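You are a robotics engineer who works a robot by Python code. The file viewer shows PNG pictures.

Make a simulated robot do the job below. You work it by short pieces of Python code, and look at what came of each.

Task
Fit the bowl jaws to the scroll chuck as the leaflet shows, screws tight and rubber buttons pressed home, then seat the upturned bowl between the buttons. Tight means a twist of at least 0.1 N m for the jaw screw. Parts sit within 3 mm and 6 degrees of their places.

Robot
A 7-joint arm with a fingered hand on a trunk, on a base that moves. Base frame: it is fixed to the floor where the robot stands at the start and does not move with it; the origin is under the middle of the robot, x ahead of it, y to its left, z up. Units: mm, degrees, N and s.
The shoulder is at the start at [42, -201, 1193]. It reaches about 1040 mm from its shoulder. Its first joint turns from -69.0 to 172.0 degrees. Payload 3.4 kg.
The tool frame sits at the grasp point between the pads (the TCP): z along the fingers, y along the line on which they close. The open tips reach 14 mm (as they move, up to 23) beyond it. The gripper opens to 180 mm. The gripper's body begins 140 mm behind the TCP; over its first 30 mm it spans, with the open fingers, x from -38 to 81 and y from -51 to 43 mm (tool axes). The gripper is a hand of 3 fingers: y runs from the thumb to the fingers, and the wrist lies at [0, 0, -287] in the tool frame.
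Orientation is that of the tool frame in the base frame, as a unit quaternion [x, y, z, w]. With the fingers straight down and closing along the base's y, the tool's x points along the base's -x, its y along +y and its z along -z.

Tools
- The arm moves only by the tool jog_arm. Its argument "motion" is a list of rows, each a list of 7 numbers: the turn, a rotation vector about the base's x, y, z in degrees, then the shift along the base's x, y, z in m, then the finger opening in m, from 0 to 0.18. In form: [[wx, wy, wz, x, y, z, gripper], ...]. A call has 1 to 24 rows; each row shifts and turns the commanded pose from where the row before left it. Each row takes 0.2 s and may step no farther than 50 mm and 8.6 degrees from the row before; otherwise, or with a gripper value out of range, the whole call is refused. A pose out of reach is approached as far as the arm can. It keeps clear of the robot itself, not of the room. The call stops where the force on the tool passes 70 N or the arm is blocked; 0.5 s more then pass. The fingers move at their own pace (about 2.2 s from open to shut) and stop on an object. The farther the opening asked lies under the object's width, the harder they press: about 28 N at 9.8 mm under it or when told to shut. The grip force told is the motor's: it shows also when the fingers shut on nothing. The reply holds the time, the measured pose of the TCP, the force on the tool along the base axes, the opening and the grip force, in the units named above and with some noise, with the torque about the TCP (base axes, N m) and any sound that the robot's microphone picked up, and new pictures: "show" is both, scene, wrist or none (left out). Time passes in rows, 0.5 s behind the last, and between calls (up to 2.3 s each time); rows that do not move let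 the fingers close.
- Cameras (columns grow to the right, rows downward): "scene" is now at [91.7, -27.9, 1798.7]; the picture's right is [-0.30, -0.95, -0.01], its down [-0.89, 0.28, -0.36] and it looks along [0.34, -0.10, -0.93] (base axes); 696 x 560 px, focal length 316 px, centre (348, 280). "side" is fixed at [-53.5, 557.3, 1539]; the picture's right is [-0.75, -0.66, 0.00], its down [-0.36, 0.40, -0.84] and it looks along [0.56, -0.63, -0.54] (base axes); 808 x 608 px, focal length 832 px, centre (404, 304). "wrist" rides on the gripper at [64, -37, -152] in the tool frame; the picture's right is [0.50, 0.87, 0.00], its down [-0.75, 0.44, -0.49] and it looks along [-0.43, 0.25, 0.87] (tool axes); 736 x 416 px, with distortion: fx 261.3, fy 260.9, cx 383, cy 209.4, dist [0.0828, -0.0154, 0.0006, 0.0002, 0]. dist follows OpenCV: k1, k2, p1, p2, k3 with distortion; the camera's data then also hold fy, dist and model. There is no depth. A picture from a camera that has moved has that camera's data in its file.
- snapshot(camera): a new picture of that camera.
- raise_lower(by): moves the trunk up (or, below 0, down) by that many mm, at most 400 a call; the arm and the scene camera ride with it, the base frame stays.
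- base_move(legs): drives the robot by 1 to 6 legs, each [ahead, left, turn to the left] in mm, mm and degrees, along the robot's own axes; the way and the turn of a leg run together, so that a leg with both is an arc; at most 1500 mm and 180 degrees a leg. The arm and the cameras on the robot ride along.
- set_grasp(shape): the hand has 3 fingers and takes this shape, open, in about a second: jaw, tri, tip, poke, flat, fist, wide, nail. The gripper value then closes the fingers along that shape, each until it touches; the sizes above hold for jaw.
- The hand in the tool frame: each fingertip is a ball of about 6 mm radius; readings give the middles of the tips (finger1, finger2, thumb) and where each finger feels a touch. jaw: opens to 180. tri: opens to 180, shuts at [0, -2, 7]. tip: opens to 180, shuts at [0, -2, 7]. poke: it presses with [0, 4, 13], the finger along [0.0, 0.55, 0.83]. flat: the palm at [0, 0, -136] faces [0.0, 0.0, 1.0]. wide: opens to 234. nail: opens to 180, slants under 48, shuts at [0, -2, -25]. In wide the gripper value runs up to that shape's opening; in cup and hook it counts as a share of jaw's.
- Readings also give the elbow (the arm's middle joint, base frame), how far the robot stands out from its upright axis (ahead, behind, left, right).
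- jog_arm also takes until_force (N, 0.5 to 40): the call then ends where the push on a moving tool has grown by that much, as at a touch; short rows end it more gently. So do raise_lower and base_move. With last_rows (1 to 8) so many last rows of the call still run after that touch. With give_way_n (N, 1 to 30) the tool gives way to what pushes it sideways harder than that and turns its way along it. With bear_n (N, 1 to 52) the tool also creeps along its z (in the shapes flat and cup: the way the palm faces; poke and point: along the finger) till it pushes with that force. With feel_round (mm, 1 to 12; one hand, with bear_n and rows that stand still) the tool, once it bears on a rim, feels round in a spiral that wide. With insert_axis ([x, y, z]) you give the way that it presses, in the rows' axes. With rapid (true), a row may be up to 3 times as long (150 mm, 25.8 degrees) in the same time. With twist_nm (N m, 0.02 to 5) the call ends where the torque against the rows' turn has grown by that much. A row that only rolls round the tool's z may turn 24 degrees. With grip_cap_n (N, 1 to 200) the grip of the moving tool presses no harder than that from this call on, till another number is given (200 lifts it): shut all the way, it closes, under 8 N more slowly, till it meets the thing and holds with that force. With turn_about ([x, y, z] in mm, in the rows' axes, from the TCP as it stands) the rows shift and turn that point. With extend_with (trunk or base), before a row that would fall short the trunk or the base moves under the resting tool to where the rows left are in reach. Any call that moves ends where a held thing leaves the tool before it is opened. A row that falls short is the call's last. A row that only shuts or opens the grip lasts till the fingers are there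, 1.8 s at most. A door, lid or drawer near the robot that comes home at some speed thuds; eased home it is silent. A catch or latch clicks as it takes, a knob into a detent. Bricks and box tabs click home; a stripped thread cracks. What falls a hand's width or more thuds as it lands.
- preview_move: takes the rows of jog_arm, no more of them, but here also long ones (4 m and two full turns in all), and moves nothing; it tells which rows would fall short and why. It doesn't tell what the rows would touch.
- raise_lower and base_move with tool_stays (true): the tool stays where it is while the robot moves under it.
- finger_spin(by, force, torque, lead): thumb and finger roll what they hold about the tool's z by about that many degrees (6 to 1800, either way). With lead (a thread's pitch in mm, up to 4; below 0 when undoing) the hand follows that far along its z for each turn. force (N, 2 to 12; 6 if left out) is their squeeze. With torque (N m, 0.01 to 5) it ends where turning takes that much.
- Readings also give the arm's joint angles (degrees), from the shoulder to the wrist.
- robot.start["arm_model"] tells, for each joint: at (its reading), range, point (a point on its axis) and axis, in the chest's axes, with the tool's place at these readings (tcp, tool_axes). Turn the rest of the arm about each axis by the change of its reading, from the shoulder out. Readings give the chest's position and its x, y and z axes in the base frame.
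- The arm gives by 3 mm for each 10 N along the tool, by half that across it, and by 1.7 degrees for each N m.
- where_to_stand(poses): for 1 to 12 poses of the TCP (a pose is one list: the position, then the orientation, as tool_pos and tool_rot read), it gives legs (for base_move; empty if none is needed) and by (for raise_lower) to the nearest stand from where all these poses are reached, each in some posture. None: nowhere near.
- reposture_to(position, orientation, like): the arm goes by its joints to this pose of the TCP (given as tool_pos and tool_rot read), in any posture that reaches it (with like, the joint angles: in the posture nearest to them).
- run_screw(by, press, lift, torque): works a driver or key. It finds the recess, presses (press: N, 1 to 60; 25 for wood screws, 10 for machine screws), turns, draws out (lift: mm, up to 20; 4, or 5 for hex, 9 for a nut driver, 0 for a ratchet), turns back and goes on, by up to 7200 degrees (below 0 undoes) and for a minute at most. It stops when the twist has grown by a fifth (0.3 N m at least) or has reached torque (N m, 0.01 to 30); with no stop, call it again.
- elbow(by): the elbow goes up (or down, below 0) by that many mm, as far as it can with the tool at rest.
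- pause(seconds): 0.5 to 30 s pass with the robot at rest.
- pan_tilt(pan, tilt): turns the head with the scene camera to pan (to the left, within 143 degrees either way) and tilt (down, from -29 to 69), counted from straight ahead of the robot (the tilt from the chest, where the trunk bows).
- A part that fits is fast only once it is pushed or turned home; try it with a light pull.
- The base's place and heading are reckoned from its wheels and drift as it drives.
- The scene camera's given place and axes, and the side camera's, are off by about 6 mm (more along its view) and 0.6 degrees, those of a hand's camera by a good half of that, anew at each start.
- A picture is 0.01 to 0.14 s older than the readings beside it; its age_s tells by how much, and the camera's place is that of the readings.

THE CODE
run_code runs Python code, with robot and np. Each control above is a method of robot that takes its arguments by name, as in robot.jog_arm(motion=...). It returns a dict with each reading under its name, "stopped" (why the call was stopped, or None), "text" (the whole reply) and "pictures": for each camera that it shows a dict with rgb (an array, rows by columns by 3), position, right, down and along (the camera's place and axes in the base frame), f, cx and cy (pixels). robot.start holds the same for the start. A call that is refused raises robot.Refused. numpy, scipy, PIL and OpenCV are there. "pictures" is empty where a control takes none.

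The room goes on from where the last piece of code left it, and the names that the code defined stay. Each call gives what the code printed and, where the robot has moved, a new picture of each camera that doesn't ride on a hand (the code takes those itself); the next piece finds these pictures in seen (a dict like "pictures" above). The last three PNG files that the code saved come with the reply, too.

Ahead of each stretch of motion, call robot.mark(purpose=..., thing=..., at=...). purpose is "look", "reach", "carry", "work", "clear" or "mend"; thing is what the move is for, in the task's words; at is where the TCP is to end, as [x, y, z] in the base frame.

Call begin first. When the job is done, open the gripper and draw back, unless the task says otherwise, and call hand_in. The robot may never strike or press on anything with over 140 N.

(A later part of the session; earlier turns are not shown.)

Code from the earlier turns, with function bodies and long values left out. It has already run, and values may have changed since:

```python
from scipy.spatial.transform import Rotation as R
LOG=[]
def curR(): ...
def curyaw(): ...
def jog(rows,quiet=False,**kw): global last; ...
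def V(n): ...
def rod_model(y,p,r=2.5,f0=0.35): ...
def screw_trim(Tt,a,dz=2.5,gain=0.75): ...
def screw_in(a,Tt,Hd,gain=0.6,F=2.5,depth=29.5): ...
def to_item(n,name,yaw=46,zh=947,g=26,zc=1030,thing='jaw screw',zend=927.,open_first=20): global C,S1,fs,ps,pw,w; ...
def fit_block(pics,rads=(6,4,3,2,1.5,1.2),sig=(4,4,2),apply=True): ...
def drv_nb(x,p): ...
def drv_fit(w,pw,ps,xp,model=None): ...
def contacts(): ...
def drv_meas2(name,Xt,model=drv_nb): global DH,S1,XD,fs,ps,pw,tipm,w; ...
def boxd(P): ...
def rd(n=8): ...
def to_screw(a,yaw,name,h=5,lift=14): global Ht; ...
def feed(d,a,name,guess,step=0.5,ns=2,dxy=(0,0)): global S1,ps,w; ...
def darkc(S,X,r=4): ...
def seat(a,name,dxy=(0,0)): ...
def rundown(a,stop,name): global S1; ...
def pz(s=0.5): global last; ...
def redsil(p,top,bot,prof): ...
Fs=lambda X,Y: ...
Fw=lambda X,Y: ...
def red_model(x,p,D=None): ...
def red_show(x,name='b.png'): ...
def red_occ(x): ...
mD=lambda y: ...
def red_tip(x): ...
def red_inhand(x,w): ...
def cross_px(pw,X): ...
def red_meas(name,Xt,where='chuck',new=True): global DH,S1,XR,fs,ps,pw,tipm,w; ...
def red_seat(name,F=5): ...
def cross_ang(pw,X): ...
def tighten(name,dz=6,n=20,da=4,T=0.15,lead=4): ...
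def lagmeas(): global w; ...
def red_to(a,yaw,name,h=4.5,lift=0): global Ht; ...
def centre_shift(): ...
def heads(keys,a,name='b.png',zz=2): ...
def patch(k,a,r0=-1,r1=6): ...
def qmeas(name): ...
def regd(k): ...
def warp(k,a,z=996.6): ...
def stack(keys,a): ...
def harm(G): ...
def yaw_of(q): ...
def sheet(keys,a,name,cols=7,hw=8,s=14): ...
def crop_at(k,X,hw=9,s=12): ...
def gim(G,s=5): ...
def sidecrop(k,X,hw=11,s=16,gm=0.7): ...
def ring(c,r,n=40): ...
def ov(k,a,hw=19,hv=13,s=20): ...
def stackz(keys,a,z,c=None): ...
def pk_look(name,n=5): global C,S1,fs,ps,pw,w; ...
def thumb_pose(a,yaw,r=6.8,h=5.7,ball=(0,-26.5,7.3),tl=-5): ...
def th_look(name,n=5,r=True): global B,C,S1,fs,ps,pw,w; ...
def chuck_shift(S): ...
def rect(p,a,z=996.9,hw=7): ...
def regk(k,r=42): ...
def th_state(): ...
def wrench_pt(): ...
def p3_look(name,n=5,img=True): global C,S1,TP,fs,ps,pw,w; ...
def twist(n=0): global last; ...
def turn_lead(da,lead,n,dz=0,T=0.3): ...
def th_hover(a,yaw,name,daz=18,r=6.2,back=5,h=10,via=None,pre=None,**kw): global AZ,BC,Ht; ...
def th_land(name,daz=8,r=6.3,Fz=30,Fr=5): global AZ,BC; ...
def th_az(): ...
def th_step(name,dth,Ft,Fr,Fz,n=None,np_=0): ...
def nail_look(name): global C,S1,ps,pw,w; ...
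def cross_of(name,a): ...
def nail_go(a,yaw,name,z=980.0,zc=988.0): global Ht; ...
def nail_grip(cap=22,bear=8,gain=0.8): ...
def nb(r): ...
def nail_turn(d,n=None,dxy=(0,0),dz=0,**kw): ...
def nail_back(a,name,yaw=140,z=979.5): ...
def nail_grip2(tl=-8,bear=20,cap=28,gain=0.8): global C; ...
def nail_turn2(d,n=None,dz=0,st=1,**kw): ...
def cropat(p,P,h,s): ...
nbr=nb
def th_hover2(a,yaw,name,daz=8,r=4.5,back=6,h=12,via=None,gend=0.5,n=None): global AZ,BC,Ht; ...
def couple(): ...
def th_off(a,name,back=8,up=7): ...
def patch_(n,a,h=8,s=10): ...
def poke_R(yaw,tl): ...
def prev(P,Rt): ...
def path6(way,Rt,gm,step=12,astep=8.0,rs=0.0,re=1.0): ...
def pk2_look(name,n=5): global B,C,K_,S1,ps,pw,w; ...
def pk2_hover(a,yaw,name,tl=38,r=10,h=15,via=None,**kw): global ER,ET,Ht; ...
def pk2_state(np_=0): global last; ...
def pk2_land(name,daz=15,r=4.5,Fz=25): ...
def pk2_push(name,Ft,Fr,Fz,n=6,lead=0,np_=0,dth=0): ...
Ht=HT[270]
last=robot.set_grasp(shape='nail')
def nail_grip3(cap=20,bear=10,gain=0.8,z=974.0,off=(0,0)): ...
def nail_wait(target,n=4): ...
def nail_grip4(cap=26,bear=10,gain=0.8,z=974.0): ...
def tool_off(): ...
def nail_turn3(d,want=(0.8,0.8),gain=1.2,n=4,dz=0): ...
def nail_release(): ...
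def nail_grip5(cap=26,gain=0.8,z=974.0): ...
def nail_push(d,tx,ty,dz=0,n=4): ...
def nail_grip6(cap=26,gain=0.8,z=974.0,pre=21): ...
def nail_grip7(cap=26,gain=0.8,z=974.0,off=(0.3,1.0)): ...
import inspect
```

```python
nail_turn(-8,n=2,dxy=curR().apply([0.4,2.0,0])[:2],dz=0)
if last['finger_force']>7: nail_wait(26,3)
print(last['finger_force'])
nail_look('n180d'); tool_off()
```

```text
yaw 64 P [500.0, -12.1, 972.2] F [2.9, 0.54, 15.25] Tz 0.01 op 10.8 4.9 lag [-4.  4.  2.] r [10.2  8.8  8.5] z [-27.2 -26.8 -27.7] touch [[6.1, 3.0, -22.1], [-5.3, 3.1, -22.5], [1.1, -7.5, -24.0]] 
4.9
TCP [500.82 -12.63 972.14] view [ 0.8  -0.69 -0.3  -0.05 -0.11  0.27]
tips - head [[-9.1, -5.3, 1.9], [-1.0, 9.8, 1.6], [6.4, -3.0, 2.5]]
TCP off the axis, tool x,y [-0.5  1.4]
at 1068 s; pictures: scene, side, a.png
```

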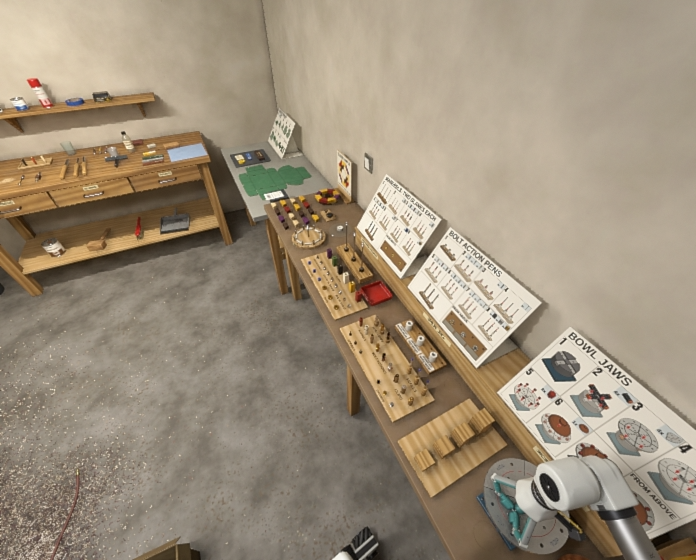

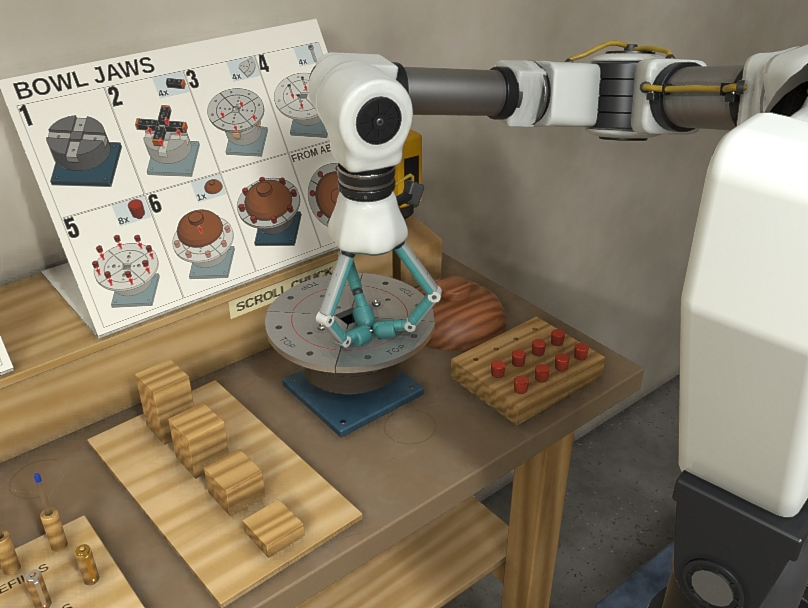

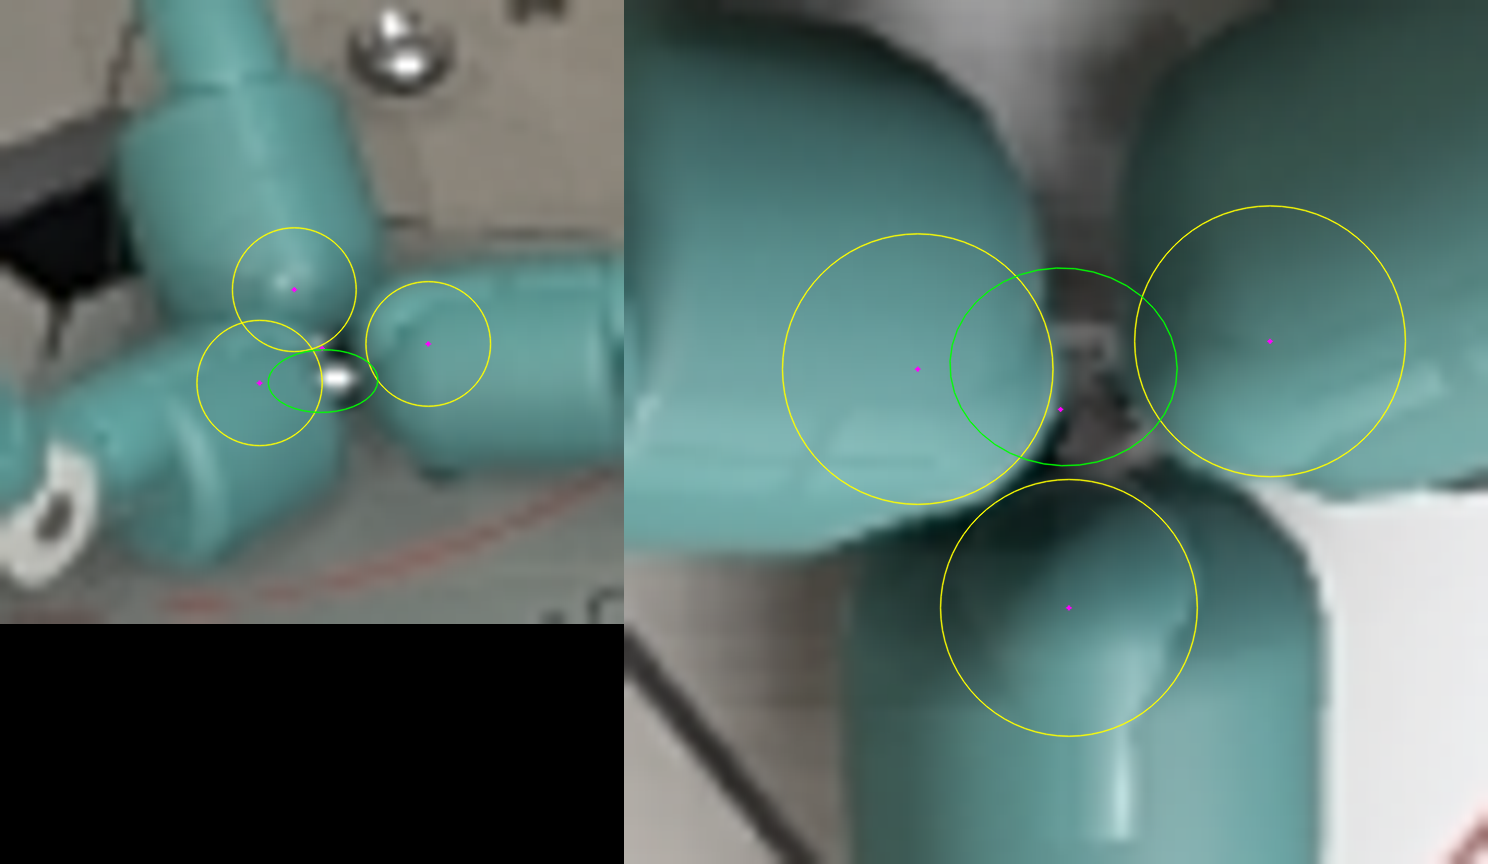

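```python
nail_turn(-6,n=2,dz=-3.5)
if last['finger_force']>7: nail_wait(26,3)
print(last['finger_force'])
nail_look('n180e'); tool_off()
```

```text
yaw 58 P [500.4, -11.6, 972.0] F [2.74, 0.03, 20.53] Tz 0.1 op 10.9 5.4 lag [-4. -7.  2.] r [10.2  7.7  8.5] z [-27.2 -27.3 -27.7] touch [[8.9, 3.9, -21.6], [-6.7, 4.4, -22.1], [0.5, -5.6, -23.5]] 
5.4
TCP [501.4  -12.18 972.24] view [ 0.66 -0.64  0.2  -0.08  0.01  0.35]
tips - head [[-9.1, -4.1, 2.0], [-1.1, 9.1, 2.2], [6.6, -3.3, 2.5]]
TCP off the axis, tool x,y [-1.1  1.1]
at 1069 s; pictures: scene, side, a.png
```

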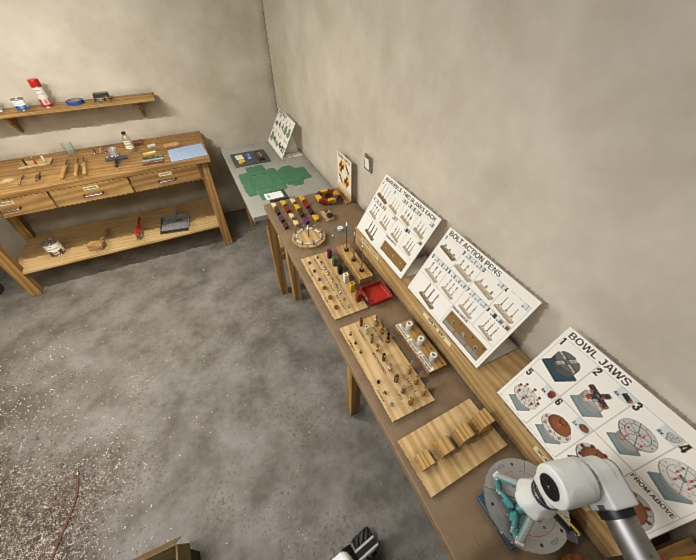

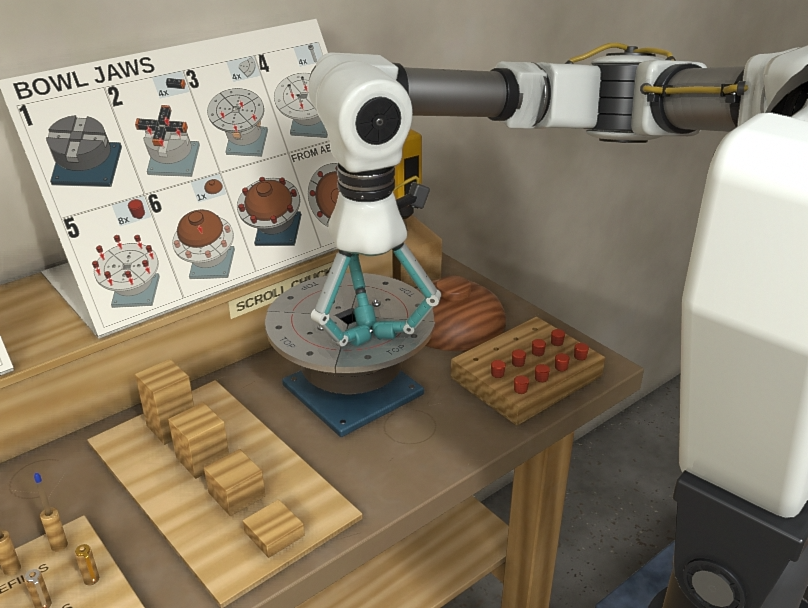

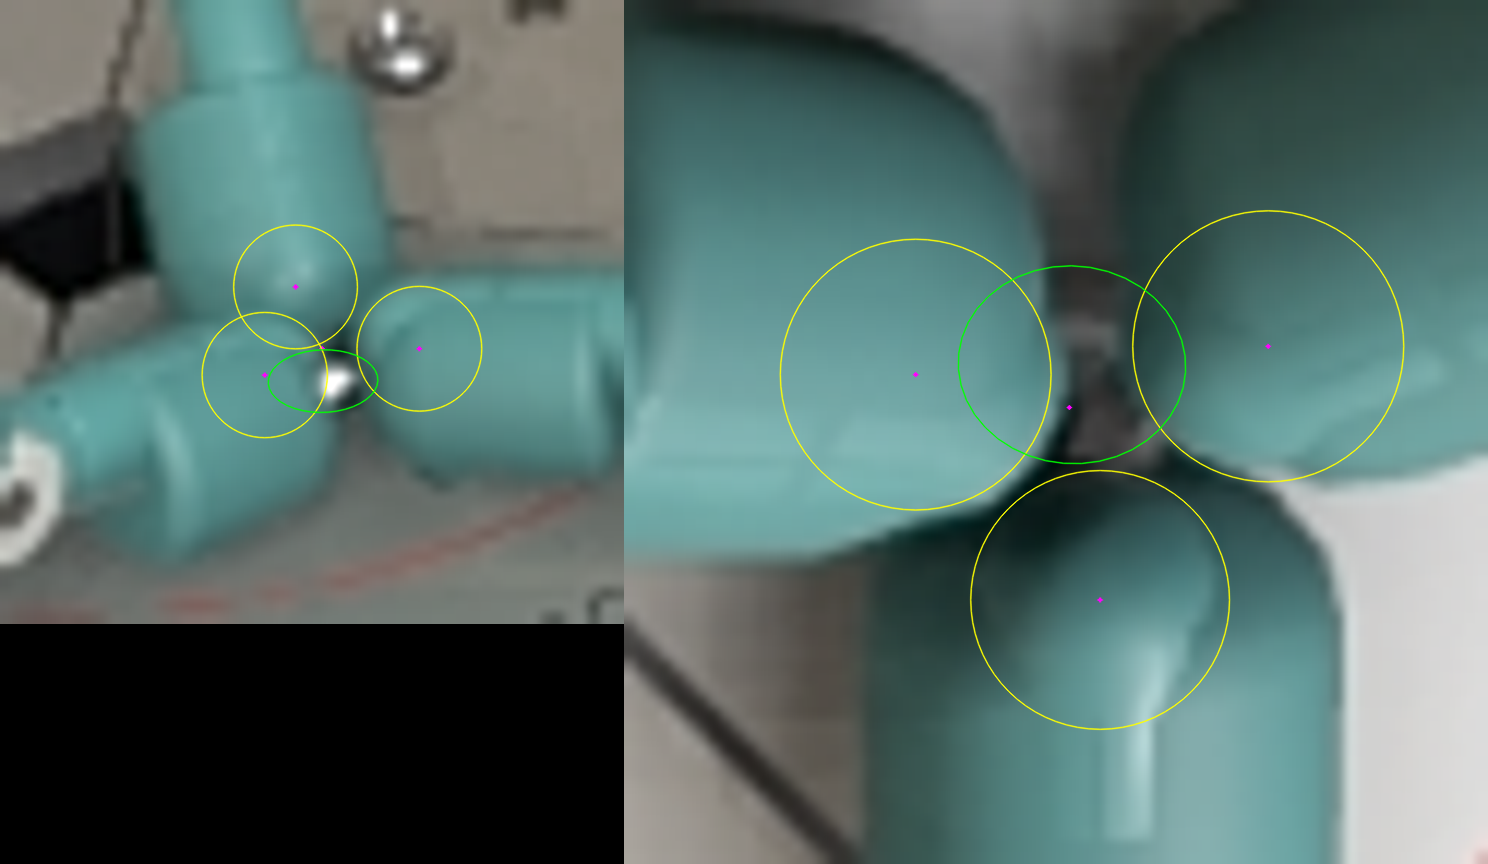

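```python
jog([[0,0,0,0.001,-0.0003,0.003,0.015]],quiet=True); nbr(last)
jog([[0,0,0,0,0,0,0.0]]*3,quiet=True); nbr(last)
if last['finger_force']>7: nail_wait(26,3)
nail_look('n180f'); tool_off()
```

```text
yaw 58 P [500.5, -12.7, 971.6] F [0.9, 0.5, 10.6] Tz 0.02 op 15.6 0.0 lag [-4. -1.  1.] r [9.9 9.6 9.4] z [-28.7 -28.8 -30. ] touch [[11.6, 5.8, -24.2], [-9.8, 6.2, -23.8], [0.2, -6.6, -24.1]] 
yaw 58 P [501.2, -12.4, 972.1] F [0.9, 0.71, 12.92] Tz 0.07 op 13.5 4.9 lag [-7. -0. -3.] r [9.5 9.1 9.3] z [-28.1 -28.3 -28.7] touch [[9.6, 5.2, -23.5], [-7.5, 4.7, -22.4], [1.2, -7.6, -22.9]] 
TCP [501.79 -12.6  971.93] view [ 0.53 -0.15  0.11 -0.08  0.02  0.31]
tips - head [[-7.9, -4.4, 2.6], [0.2, 10.2, 2.9], [8.0, -3.5, 3.3]]
TCP off the axis, tool x,y [-0.9  0.6]
at 1070 s; pictures: scene, side, a.png
```

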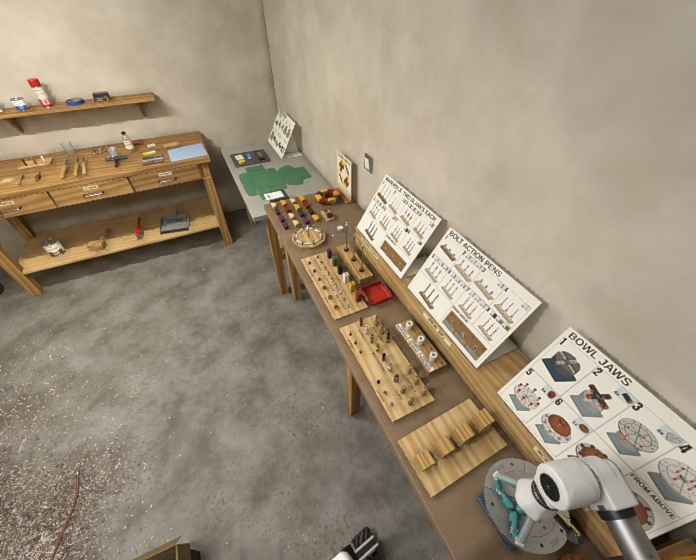

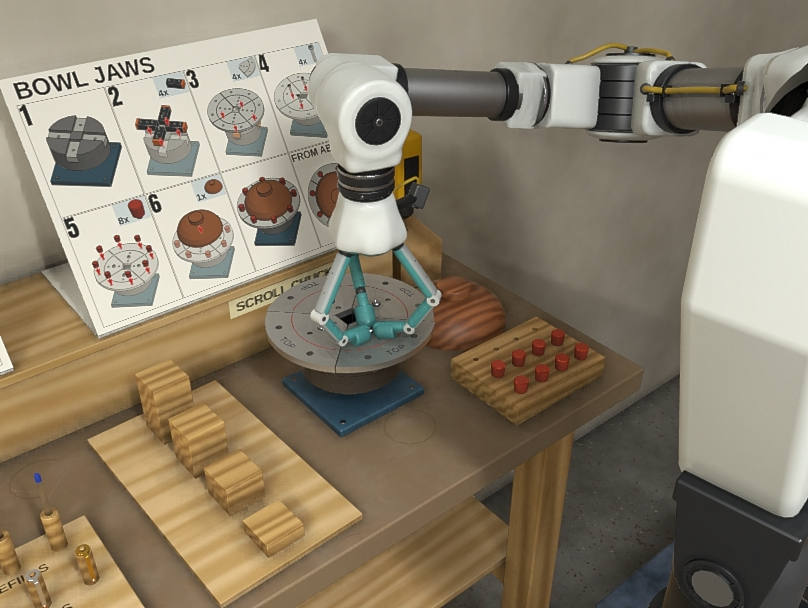

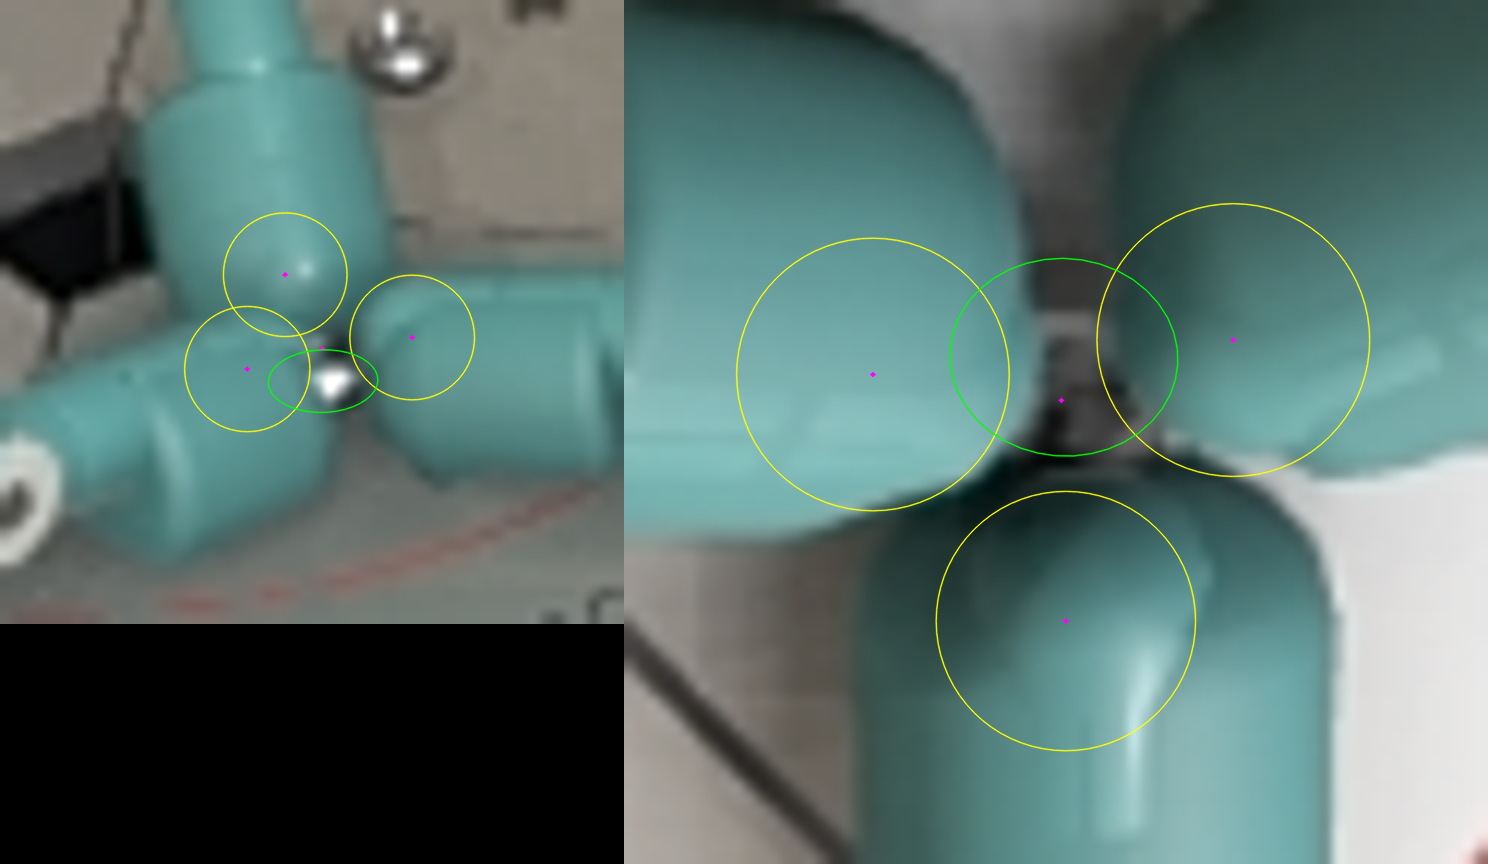

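```python
print(LOG[-1].keys())
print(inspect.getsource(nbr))
out=[]
for L in LOG[-190:]:
    try:
        T=np.array(L['fingertips'],float)
        if T[:,2].max()>-15 or L['finger_force']<3: continue
        key=[k for k in L if 'touch' in k][0]
        U=L[key]
        Rr=R.from_quat(L['tool_rot']); xw=Rr.apply([-1,0,0]); yw=np.degrees(np.arctan2(xw[1],xw[0]))
        s=''
        for t,u in zip(T,U):
            if u is None or len(u)!=3: s+='   none      '; continue
            u=np.array(u,float); s+=' (r%4.1f z%5.1f)'%(np.hypot(*u[:2]),u[2])
        F=L.get('mean force',L['contact_force'])
        print('y%3.0f z%.1f Fz%4.1f Fxy%4.1f op%4.1f ff%4.1f'%(yw,L['tool_pos'][2],F[2],np.hypot(*F[:2]),L['opening'],L['finger_force']),s)
    except Exception as e: print('err',e); break
```

```text
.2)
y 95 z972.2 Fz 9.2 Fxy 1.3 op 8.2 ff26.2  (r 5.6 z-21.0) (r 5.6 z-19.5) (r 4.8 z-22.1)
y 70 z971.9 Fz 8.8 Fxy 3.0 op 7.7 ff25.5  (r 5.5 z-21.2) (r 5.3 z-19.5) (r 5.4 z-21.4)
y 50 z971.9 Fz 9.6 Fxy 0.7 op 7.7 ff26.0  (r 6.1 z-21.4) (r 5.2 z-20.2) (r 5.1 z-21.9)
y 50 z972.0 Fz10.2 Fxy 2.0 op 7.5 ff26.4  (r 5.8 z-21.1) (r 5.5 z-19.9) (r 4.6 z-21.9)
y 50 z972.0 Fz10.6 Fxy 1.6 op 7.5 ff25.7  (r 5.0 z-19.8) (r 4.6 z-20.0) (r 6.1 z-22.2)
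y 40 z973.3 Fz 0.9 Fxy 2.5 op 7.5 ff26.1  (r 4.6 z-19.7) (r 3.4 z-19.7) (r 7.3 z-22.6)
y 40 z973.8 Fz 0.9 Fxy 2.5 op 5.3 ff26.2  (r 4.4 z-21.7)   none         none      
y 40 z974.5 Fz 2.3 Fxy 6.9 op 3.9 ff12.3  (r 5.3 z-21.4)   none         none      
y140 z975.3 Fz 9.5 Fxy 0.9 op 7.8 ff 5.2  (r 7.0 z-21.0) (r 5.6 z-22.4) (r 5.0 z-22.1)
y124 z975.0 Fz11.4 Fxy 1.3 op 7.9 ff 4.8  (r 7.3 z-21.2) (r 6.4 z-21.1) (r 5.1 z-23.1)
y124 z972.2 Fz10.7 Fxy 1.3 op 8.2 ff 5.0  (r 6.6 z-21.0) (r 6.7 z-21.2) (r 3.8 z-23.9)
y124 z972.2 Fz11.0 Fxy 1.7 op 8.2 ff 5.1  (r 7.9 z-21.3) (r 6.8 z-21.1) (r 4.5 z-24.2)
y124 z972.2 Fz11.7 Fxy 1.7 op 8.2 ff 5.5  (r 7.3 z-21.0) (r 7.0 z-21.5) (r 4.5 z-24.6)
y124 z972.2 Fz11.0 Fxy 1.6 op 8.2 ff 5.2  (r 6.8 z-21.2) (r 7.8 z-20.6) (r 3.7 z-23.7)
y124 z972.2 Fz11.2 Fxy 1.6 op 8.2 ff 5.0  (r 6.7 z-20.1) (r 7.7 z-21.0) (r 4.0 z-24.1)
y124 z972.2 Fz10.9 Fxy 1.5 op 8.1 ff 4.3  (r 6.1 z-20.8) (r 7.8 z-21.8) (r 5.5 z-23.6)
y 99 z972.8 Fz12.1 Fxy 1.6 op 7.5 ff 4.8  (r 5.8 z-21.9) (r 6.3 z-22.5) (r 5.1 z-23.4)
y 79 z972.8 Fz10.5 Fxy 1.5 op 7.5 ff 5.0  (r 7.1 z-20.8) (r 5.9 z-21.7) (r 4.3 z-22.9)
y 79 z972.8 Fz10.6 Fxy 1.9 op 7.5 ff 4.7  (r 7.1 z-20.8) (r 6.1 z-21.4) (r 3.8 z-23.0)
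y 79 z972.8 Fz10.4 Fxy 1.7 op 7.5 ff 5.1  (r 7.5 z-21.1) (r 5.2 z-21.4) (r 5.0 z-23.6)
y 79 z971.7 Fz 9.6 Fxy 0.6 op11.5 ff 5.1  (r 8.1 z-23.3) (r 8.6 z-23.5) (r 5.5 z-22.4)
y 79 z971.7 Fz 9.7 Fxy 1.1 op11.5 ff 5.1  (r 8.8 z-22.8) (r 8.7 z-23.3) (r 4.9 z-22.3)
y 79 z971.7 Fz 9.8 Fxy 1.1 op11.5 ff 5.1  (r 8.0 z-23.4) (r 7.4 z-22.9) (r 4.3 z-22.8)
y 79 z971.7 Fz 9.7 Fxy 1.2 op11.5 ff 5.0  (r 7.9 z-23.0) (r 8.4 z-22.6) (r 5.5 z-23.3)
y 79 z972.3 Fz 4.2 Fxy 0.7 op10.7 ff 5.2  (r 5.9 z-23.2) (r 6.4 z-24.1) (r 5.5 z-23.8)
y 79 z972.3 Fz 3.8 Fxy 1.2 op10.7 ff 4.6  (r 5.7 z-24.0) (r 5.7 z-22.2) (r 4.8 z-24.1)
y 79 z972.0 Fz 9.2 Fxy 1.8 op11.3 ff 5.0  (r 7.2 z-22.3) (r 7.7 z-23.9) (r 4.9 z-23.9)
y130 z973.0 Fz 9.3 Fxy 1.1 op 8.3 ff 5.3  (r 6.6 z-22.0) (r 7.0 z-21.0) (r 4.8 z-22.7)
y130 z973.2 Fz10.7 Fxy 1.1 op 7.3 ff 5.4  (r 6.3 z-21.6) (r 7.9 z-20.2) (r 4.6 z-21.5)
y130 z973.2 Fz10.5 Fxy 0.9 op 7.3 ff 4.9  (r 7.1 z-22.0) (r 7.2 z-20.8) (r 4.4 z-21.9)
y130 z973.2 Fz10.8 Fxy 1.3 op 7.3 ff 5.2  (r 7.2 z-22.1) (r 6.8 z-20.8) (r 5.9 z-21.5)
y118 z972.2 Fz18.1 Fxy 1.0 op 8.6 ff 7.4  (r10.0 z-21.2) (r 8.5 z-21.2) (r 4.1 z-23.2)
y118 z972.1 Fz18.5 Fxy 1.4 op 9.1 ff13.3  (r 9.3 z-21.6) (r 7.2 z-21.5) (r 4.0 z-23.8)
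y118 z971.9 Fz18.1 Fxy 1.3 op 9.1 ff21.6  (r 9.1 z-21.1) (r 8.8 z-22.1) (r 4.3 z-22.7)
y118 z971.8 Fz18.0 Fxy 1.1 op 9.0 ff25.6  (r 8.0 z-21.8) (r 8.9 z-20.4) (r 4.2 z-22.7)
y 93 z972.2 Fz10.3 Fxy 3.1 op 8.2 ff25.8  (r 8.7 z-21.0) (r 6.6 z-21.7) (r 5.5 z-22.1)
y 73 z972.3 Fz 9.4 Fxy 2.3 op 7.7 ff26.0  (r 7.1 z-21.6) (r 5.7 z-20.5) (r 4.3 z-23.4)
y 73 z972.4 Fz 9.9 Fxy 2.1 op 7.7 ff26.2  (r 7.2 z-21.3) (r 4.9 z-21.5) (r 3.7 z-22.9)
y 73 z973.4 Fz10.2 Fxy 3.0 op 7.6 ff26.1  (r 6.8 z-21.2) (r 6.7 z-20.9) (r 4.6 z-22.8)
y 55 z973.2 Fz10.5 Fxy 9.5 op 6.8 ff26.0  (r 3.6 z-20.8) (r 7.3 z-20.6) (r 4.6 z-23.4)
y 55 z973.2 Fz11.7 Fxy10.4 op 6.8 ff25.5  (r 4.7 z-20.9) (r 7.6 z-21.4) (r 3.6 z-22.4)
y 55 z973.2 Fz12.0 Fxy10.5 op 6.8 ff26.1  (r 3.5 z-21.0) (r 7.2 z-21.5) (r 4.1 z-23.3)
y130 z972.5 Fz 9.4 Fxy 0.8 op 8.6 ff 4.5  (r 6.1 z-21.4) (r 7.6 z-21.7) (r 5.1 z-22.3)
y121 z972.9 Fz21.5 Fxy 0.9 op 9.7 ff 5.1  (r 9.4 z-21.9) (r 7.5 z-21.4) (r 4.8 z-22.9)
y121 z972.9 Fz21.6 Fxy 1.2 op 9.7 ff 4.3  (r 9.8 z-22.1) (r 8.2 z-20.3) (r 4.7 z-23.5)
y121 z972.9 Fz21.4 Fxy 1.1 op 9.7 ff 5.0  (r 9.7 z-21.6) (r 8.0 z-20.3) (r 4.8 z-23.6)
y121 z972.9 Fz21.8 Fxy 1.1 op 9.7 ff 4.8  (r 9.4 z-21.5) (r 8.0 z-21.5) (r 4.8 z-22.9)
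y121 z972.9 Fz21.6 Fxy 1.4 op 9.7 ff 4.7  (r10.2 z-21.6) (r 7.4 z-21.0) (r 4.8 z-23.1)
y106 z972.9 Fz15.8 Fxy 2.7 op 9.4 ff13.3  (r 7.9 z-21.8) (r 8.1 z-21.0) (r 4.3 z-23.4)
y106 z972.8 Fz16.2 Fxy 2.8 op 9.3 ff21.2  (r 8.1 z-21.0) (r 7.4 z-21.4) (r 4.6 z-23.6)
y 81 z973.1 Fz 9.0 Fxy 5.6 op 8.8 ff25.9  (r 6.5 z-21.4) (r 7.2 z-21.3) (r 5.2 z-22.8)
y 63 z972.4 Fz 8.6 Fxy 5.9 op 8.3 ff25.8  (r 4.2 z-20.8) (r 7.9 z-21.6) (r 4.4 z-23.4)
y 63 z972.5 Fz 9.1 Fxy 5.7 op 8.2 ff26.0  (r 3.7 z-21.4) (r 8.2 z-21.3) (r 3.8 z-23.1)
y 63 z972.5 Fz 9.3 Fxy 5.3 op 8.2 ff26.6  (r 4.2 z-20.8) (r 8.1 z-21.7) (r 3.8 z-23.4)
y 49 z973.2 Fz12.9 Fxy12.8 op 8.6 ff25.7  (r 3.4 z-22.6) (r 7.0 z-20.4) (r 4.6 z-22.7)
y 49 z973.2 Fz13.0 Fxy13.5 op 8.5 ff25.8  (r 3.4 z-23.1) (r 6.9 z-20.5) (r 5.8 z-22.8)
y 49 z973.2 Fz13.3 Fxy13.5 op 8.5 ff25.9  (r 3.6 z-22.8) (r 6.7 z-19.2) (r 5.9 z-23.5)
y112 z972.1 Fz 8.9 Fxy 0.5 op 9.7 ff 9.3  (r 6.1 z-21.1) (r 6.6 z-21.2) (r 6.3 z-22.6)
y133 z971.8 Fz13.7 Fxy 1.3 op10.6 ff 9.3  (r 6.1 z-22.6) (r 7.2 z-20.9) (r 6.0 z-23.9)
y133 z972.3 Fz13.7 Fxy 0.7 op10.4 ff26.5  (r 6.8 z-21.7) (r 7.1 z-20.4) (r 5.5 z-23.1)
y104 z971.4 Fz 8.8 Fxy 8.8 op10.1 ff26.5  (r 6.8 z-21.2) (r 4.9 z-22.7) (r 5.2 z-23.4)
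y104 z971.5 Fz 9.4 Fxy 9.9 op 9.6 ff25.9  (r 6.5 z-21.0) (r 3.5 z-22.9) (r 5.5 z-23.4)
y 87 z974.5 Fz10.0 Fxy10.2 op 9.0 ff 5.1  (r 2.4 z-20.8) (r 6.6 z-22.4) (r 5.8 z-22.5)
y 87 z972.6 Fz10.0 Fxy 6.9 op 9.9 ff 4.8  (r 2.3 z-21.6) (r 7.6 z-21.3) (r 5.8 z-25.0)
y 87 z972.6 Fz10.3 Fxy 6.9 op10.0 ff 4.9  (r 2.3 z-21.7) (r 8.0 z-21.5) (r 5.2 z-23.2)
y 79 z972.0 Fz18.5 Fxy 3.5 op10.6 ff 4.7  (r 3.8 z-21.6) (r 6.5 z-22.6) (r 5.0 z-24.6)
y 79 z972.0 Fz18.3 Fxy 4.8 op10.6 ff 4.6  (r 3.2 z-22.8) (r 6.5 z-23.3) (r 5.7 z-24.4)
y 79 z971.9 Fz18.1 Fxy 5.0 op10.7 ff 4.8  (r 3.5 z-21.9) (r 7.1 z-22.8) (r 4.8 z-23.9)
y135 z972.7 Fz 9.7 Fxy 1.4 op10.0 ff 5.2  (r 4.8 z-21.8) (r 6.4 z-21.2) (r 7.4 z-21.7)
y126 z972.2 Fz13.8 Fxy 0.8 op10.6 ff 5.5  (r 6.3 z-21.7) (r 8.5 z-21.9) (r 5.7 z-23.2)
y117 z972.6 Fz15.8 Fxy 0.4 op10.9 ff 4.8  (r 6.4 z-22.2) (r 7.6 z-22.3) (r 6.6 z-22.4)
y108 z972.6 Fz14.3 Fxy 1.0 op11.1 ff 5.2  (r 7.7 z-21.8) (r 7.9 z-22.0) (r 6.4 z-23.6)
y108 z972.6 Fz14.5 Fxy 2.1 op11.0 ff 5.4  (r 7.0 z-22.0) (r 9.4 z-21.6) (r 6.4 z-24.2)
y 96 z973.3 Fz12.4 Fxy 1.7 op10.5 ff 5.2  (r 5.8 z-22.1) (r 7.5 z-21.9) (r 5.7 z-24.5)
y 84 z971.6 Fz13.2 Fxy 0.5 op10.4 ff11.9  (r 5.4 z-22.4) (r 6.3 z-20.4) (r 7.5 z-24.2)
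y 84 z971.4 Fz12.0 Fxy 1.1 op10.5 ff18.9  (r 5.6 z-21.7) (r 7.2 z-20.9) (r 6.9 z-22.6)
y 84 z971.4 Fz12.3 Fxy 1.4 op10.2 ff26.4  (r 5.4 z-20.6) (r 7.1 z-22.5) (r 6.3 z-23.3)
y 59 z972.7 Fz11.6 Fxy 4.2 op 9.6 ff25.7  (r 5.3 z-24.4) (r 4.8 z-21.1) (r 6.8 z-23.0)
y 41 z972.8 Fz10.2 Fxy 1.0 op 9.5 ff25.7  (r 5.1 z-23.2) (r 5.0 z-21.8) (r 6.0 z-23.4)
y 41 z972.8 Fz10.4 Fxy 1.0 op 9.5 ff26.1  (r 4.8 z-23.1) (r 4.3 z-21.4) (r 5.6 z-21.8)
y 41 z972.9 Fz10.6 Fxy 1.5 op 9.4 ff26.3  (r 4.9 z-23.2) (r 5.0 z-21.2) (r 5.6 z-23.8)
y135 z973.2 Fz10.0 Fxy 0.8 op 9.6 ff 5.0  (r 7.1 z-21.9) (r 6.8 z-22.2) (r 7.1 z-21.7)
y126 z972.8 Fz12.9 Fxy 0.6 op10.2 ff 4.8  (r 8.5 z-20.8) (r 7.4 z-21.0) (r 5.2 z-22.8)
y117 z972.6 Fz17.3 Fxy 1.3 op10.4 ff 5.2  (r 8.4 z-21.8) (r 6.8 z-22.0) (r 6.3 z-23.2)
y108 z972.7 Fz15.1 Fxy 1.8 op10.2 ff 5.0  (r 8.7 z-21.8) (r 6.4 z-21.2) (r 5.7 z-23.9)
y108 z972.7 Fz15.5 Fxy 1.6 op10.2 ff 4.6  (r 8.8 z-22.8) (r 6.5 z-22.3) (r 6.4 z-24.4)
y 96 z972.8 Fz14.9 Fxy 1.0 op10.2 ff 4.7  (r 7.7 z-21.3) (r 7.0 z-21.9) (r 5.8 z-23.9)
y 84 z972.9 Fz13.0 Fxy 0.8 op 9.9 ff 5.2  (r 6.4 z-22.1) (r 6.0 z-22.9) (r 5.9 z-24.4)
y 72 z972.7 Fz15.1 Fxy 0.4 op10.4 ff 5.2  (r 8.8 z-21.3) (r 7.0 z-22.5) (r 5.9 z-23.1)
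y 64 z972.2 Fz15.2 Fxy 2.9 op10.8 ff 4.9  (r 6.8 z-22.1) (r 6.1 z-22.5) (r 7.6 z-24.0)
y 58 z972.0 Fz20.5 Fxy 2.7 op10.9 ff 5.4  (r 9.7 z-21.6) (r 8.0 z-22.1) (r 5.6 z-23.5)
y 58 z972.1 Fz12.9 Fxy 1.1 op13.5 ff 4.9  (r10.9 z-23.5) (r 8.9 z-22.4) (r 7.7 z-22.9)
at 1070 s; pictures: none, as the robot has not moved
```

```python
nail_turn(-10,n=2,dz=-2.5)
if last['finger_force']>7: nail_wait(26,3)
print(last['finger_force'])
nail_look('n180g'); tool_off()
```

```text
yaw 48 P [501.2, -12.4, 971.7] F [-0.02, 0.3, 17.23] Tz 0.07 op 13.6 4.7 lag [-12. -11.  -3.] r [8.4 9.3 9.3] z [-28.  -28.1 -28.7] touch [[9.0, 5.5, -23.9], [-9.1, 4.5, -22.9], [0.6, -6.4, -23.9]] 
4.7
TCP [501.22 -13.25 970.63] view [-0.03 -0.94 -1.09  0.11 -0.26  0.42]
tips - head [[-7.9, -3.9, 1.2], [-0.5, 9.6, 1.4], [6.6, -5.5, 1.9]]
TCP off the axis, tool x,y [0.  0.7]
at 1071 s; pictures: scene, side, a.png
```

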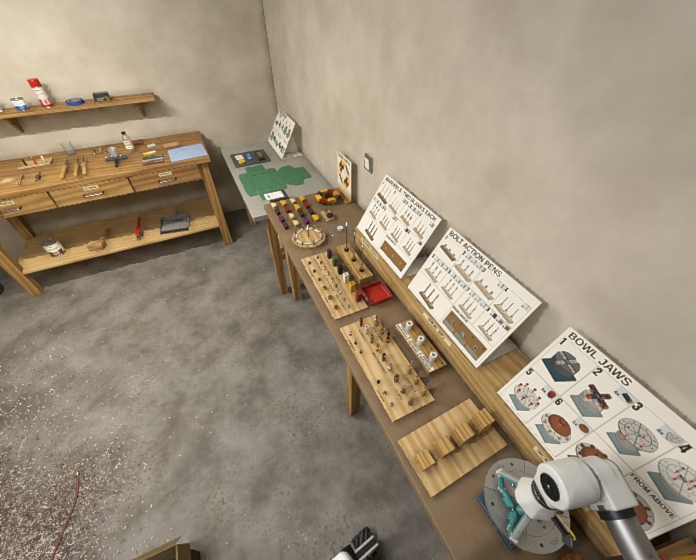

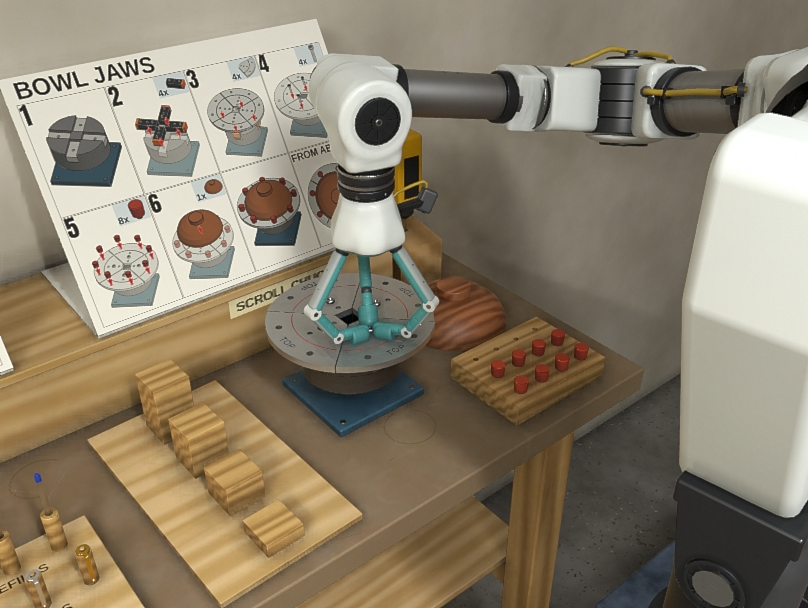

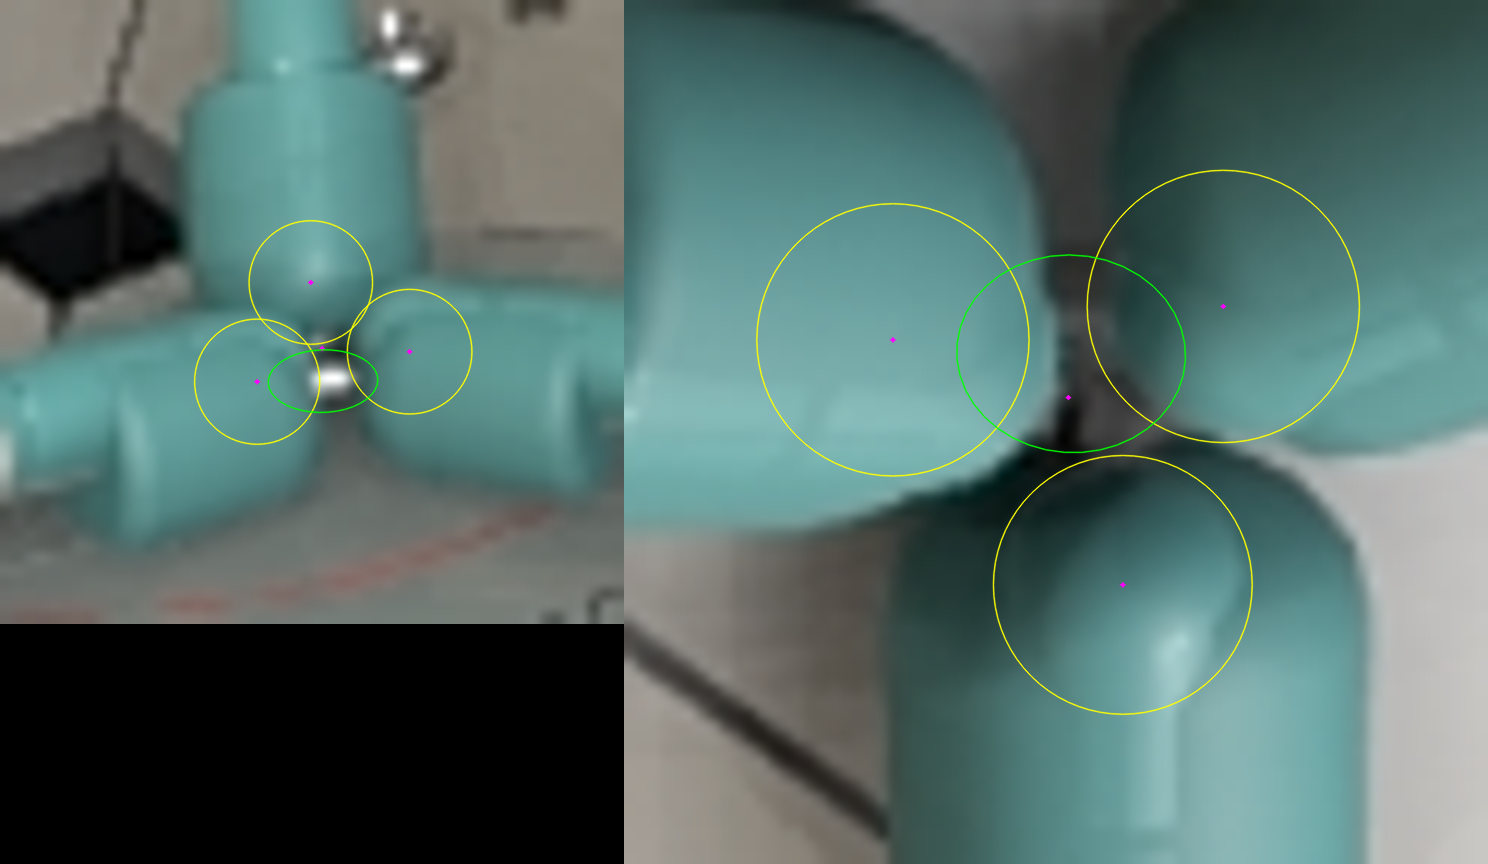

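```python
idx=[i for i,L in enumerate(LOG) if 'fingertips' in L and np.array(L['fingertips'],float)[:,2].max()<-15]
print(idx[0],idx[-1],len(LOG))
for i in idx:
    L=LOG[i]
    if i>len(LOG)-112: break
    Rr=R.from_quat(L['tool_rot']); xw=Rr.apply([-1,0,0]); yw=np.degrees(np.arctan2(xw[1],xw[0]))
    F=L.get('mean force',L['contact_force'])
    print(i,'y%3.0f'%yw,L['tool_pos'],'F%4.0f%4.0f%4.0f op%4.1f ff%4.1f T%.2f'%(*F,L['opening'],L['finger_force'],L['wrist_torque'][2]))
```

```text
350 545 546
350 y140 [546.8, 18.6, 1034.3] F  -0   0   0 op22.0 ff 0.0 T-0.02
351 y140 [547.9, 18.1, 996.2] F   1  -1  -0 op22.1 ff 0.0 T-0.01
352 y140 [549.8, 20.0, 974.7] F  -1   0   2 op21.9 ff 0.1 T0.04
353 y140 [547.6, 18.0, 976.1] F  -1   1   4 op22.5 ff 0.1 T-0.01
354 y140 [548.0, 18.3, 973.1] F   1  -1   9 op 7.5 ff 8.9 T-0.01
355 y140 [548.0, 18.4, 973.0] F   1  -1   9 op 7.0 ff19.7 T-0.02
356 y 80 [547.9, 17.6, 973.3] F  -1  -1   9 op 6.9 ff19.9 T0.10
357 y 80 [547.8, 17.3, 973.3] F  -1  -2   9 op 7.0 ff20.3 T0.14
358 y 80 [547.8, 17.2, 973.3] F  -1  -2   9 op 7.1 ff20.4 T0.16
359 y 38 [545.1, 17.9, 972.5] F  -6  -4  11 op 6.3 ff27.2 T0.06
360 y 38 [546.2, 17.3, 973.7] F  -5  -2  11 op 1.5 ff25.6 T-0.03
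361 y 38 [546.2, 18.0, 974.3] F  -5  -2  11 op 1.3 ff 5.8 T0.00
362 y 38 [548.0, 18.6, 973.3] F  -1  -1   1 op19.4 ff 0.1 T0.00
363 y140 [550.2, 20.0, 981.4] F  -0   0   0 op22.6 ff 0.0 T-0.02
364 y140 [502.2, -14.3, 980.7] F   0   0   1 op22.6 ff 0.0 T0.00
365 y140 [502.7, -13.1, 975.3] F   0   0   1 op22.5 ff 0.1 T-0.01
366 y140 [503.4, -14.2, 975.0] F  -1   0   8 op 7.2 ff 5.0 T-0.02
367 y140 [503.4, -14.2, 974.9] F  -2  -1   9 op 7.3 ff11.1 T-0.03
368 y116 [503.1, -14.1, 974.6] F  -0   1   9 op 7.2 ff22.1 T0.05
369 y 92 [503.2, -14.2, 974.5] F   3   2   7 op 7.1 ff21.6 T0.07
370 y 68 [503.4, -14.4, 974.5] F   1  -1   7 op 6.7 ff21.9 T0.06
371 y 68 [503.4, -14.6, 974.5] F   1  -1   8 op 6.7 ff22.6 T0.09
372 y 68 [503.1, -13.3, 973.7] F   1  -1   7 op 6.3 ff21.9 T0.12
373 y 48 [503.7, -15.3, 973.7] F  -3 -10   6 op 5.0 ff 4.8 T0.00
374 y 48 [503.9, -13.4, 973.3] F   1   1   3 op21.6 ff 0.0 T-0.02
375 y140 [502.5, -11.1, 979.3] F  -1   1   0 op20.9 ff 0.0 T0.00
376 y140 [500.8, -15.2, 977.0] F   1   1   3 op20.5 ff 0.0 T-0.04
377 y140 [501.8, -12.2, 973.6] F   3   2  12 op20.1 ff 0.0 T-0.02
378 y140 [501.1, -15.2, 973.2] F   3   3  15 op 9.2 ff 5.9 T-0.01
379 y100 [501.0, -14.6, 971.9] F   1  -3  15 op 8.2 ff17.9 T0.08
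380 y100 [501.1, -14.6, 971.7] F   1  -3  15 op 8.3 ff21.6 T0.06
381 y 75 [500.9, -13.2, 971.1] F   1  -3  15 op 7.1 ff27.7 T0.05
382 y 75 [500.9, -13.2, 971.1] F   2  -3  15 op 7.0 ff27.4 T0.06
383 y 75 [501.4, -14.6, 971.4] F   1  -0   6 op12.4 ff 0.1 T-0.03
384 y140 [499.6, -13.5, 975.4] F   0  -0  -0 op21.9 ff 0.0 T-0.02
385 y175 [504.6, -19.3, 1035.1] F   0   1   0 op22.0 ff 0.0 T0.01
413 y140 [534.2, -60.2, 1034.5] F  -0  -0  -0 op22.8 ff 0.1 T0.04
414 y140 [534.6, -60.1, 982.1] F  -0   0   0 op21.7 ff 0.1 T-0.02
415 y140 [535.2, -56.8, 974.1] F   1  -1   9 op22.5 ff 0.0 T0.00
416 y140 [533.4, -58.8, 971.1] F  -0  -1   9 op12.7 ff 9.4 T0.00
417 y140 [533.4, -59.0, 971.0] F  -3  -3   9 op11.9 ff19.9 T-0.04
418 y110 [533.0, -58.4, 971.1] F   1   1   8 op11.5 ff20.2 T0.10
419 y 80 [532.9, -59.2, 972.9] F   0  -3  10 op11.4 ff20.2 T0.13
420 y 80 [532.9, -59.5, 972.9] F   2  -4  11 op11.4 ff19.6 T0.15
421 y 80 [532.9, -59.5, 972.9] F   1  -4  11 op11.4 ff19.4 T0.13
422 y 60 [531.9, -60.5, 972.4] F   0  -3  10 op11.1 ff20.7 T0.15
423 y 60 [532.0, -60.5, 972.4] F  -0  -3  10 op11.0 ff20.0 T0.09
424 y 60 [533.6, -60.3, 971.3] F  -0  -2   2 op15.3 ff 0.1 T-0.01
425 y140 [533.4, -61.1, 979.1] F   0  -0  -0 op21.7 ff 0.2 T-0.03
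426 y140 [534.8, -59.1, 973.8] F   1  -0   6 op22.2 ff 0.1 T0.00
427 y140 [533.5, -59.9, 975.2] F  -0   0  10 op 7.5 ff 5.3 T0.01
428 y140 [533.6, -59.8, 975.2] F  -1   0   9 op 7.5 ff 6.2 T0.00
429 y115 [533.8, -60.2, 975.1] F  -1  -1  11 op 7.5 ff 5.2 T0.04
430 y 95 [533.2, -59.4, 972.5] F  -1   1  10 op 8.3 ff12.4 T0.01
431 y 95 [533.3, -59.4, 972.5] F  -0   1  10 op 8.2 ff16.0 T-0.01
432 y 95 [533.3, -59.4, 972.3] F  -1   1  10 op 8.3 ff19.7 T0.01
433 y 95 [533.3, -59.4, 972.2] F  -0   1   9 op 8.2 ff26.2 T0.04
434 y 70 [533.9, -59.5, 971.9] F   1   3   9 op 7.7 ff25.5 T0.09
at 1071 s; pictures: none, as the robot has not moved
```

```python
F=np.array(last['mean force']); 
robot.mark(purpose='mend',thing='jaw screw: grip the head anew',at=[float(Ht[0]),float(Ht[1]),979.0])
jog([[0,0,0,0,0,0.006,0.022],[0,0,0,0,0,0.008,0.022]],quiet=True); nbr(last)
nail_go(180,140,'n180h',z=979.5); tool_off()
```

```text
yaw 48 P [501.5, -13.1, 976.0] F [-0.1, -0.2, -0.3] Tz -0.01 op 20.9 0.1 lag [-6. -7. -1.] r [14.4 14.1 14.6] z [-27.1 -27.4 -28.2] touch None 
TCP [500.82 -15.09 980.07] view [-0.73 -1.11  0.34  0.31  0.03  0.41]
tips - head [[5.9, -18.6, 7.8], [-17.4, 2.2, 7.3], [10.7, 11.1, 8.0]]
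cross (np.float64(-18.0), np.float64(0.035))
TCP off the axis, tool x,y [0.1 1.7]
at 1075 s; pictures: scene, side, a.png
```

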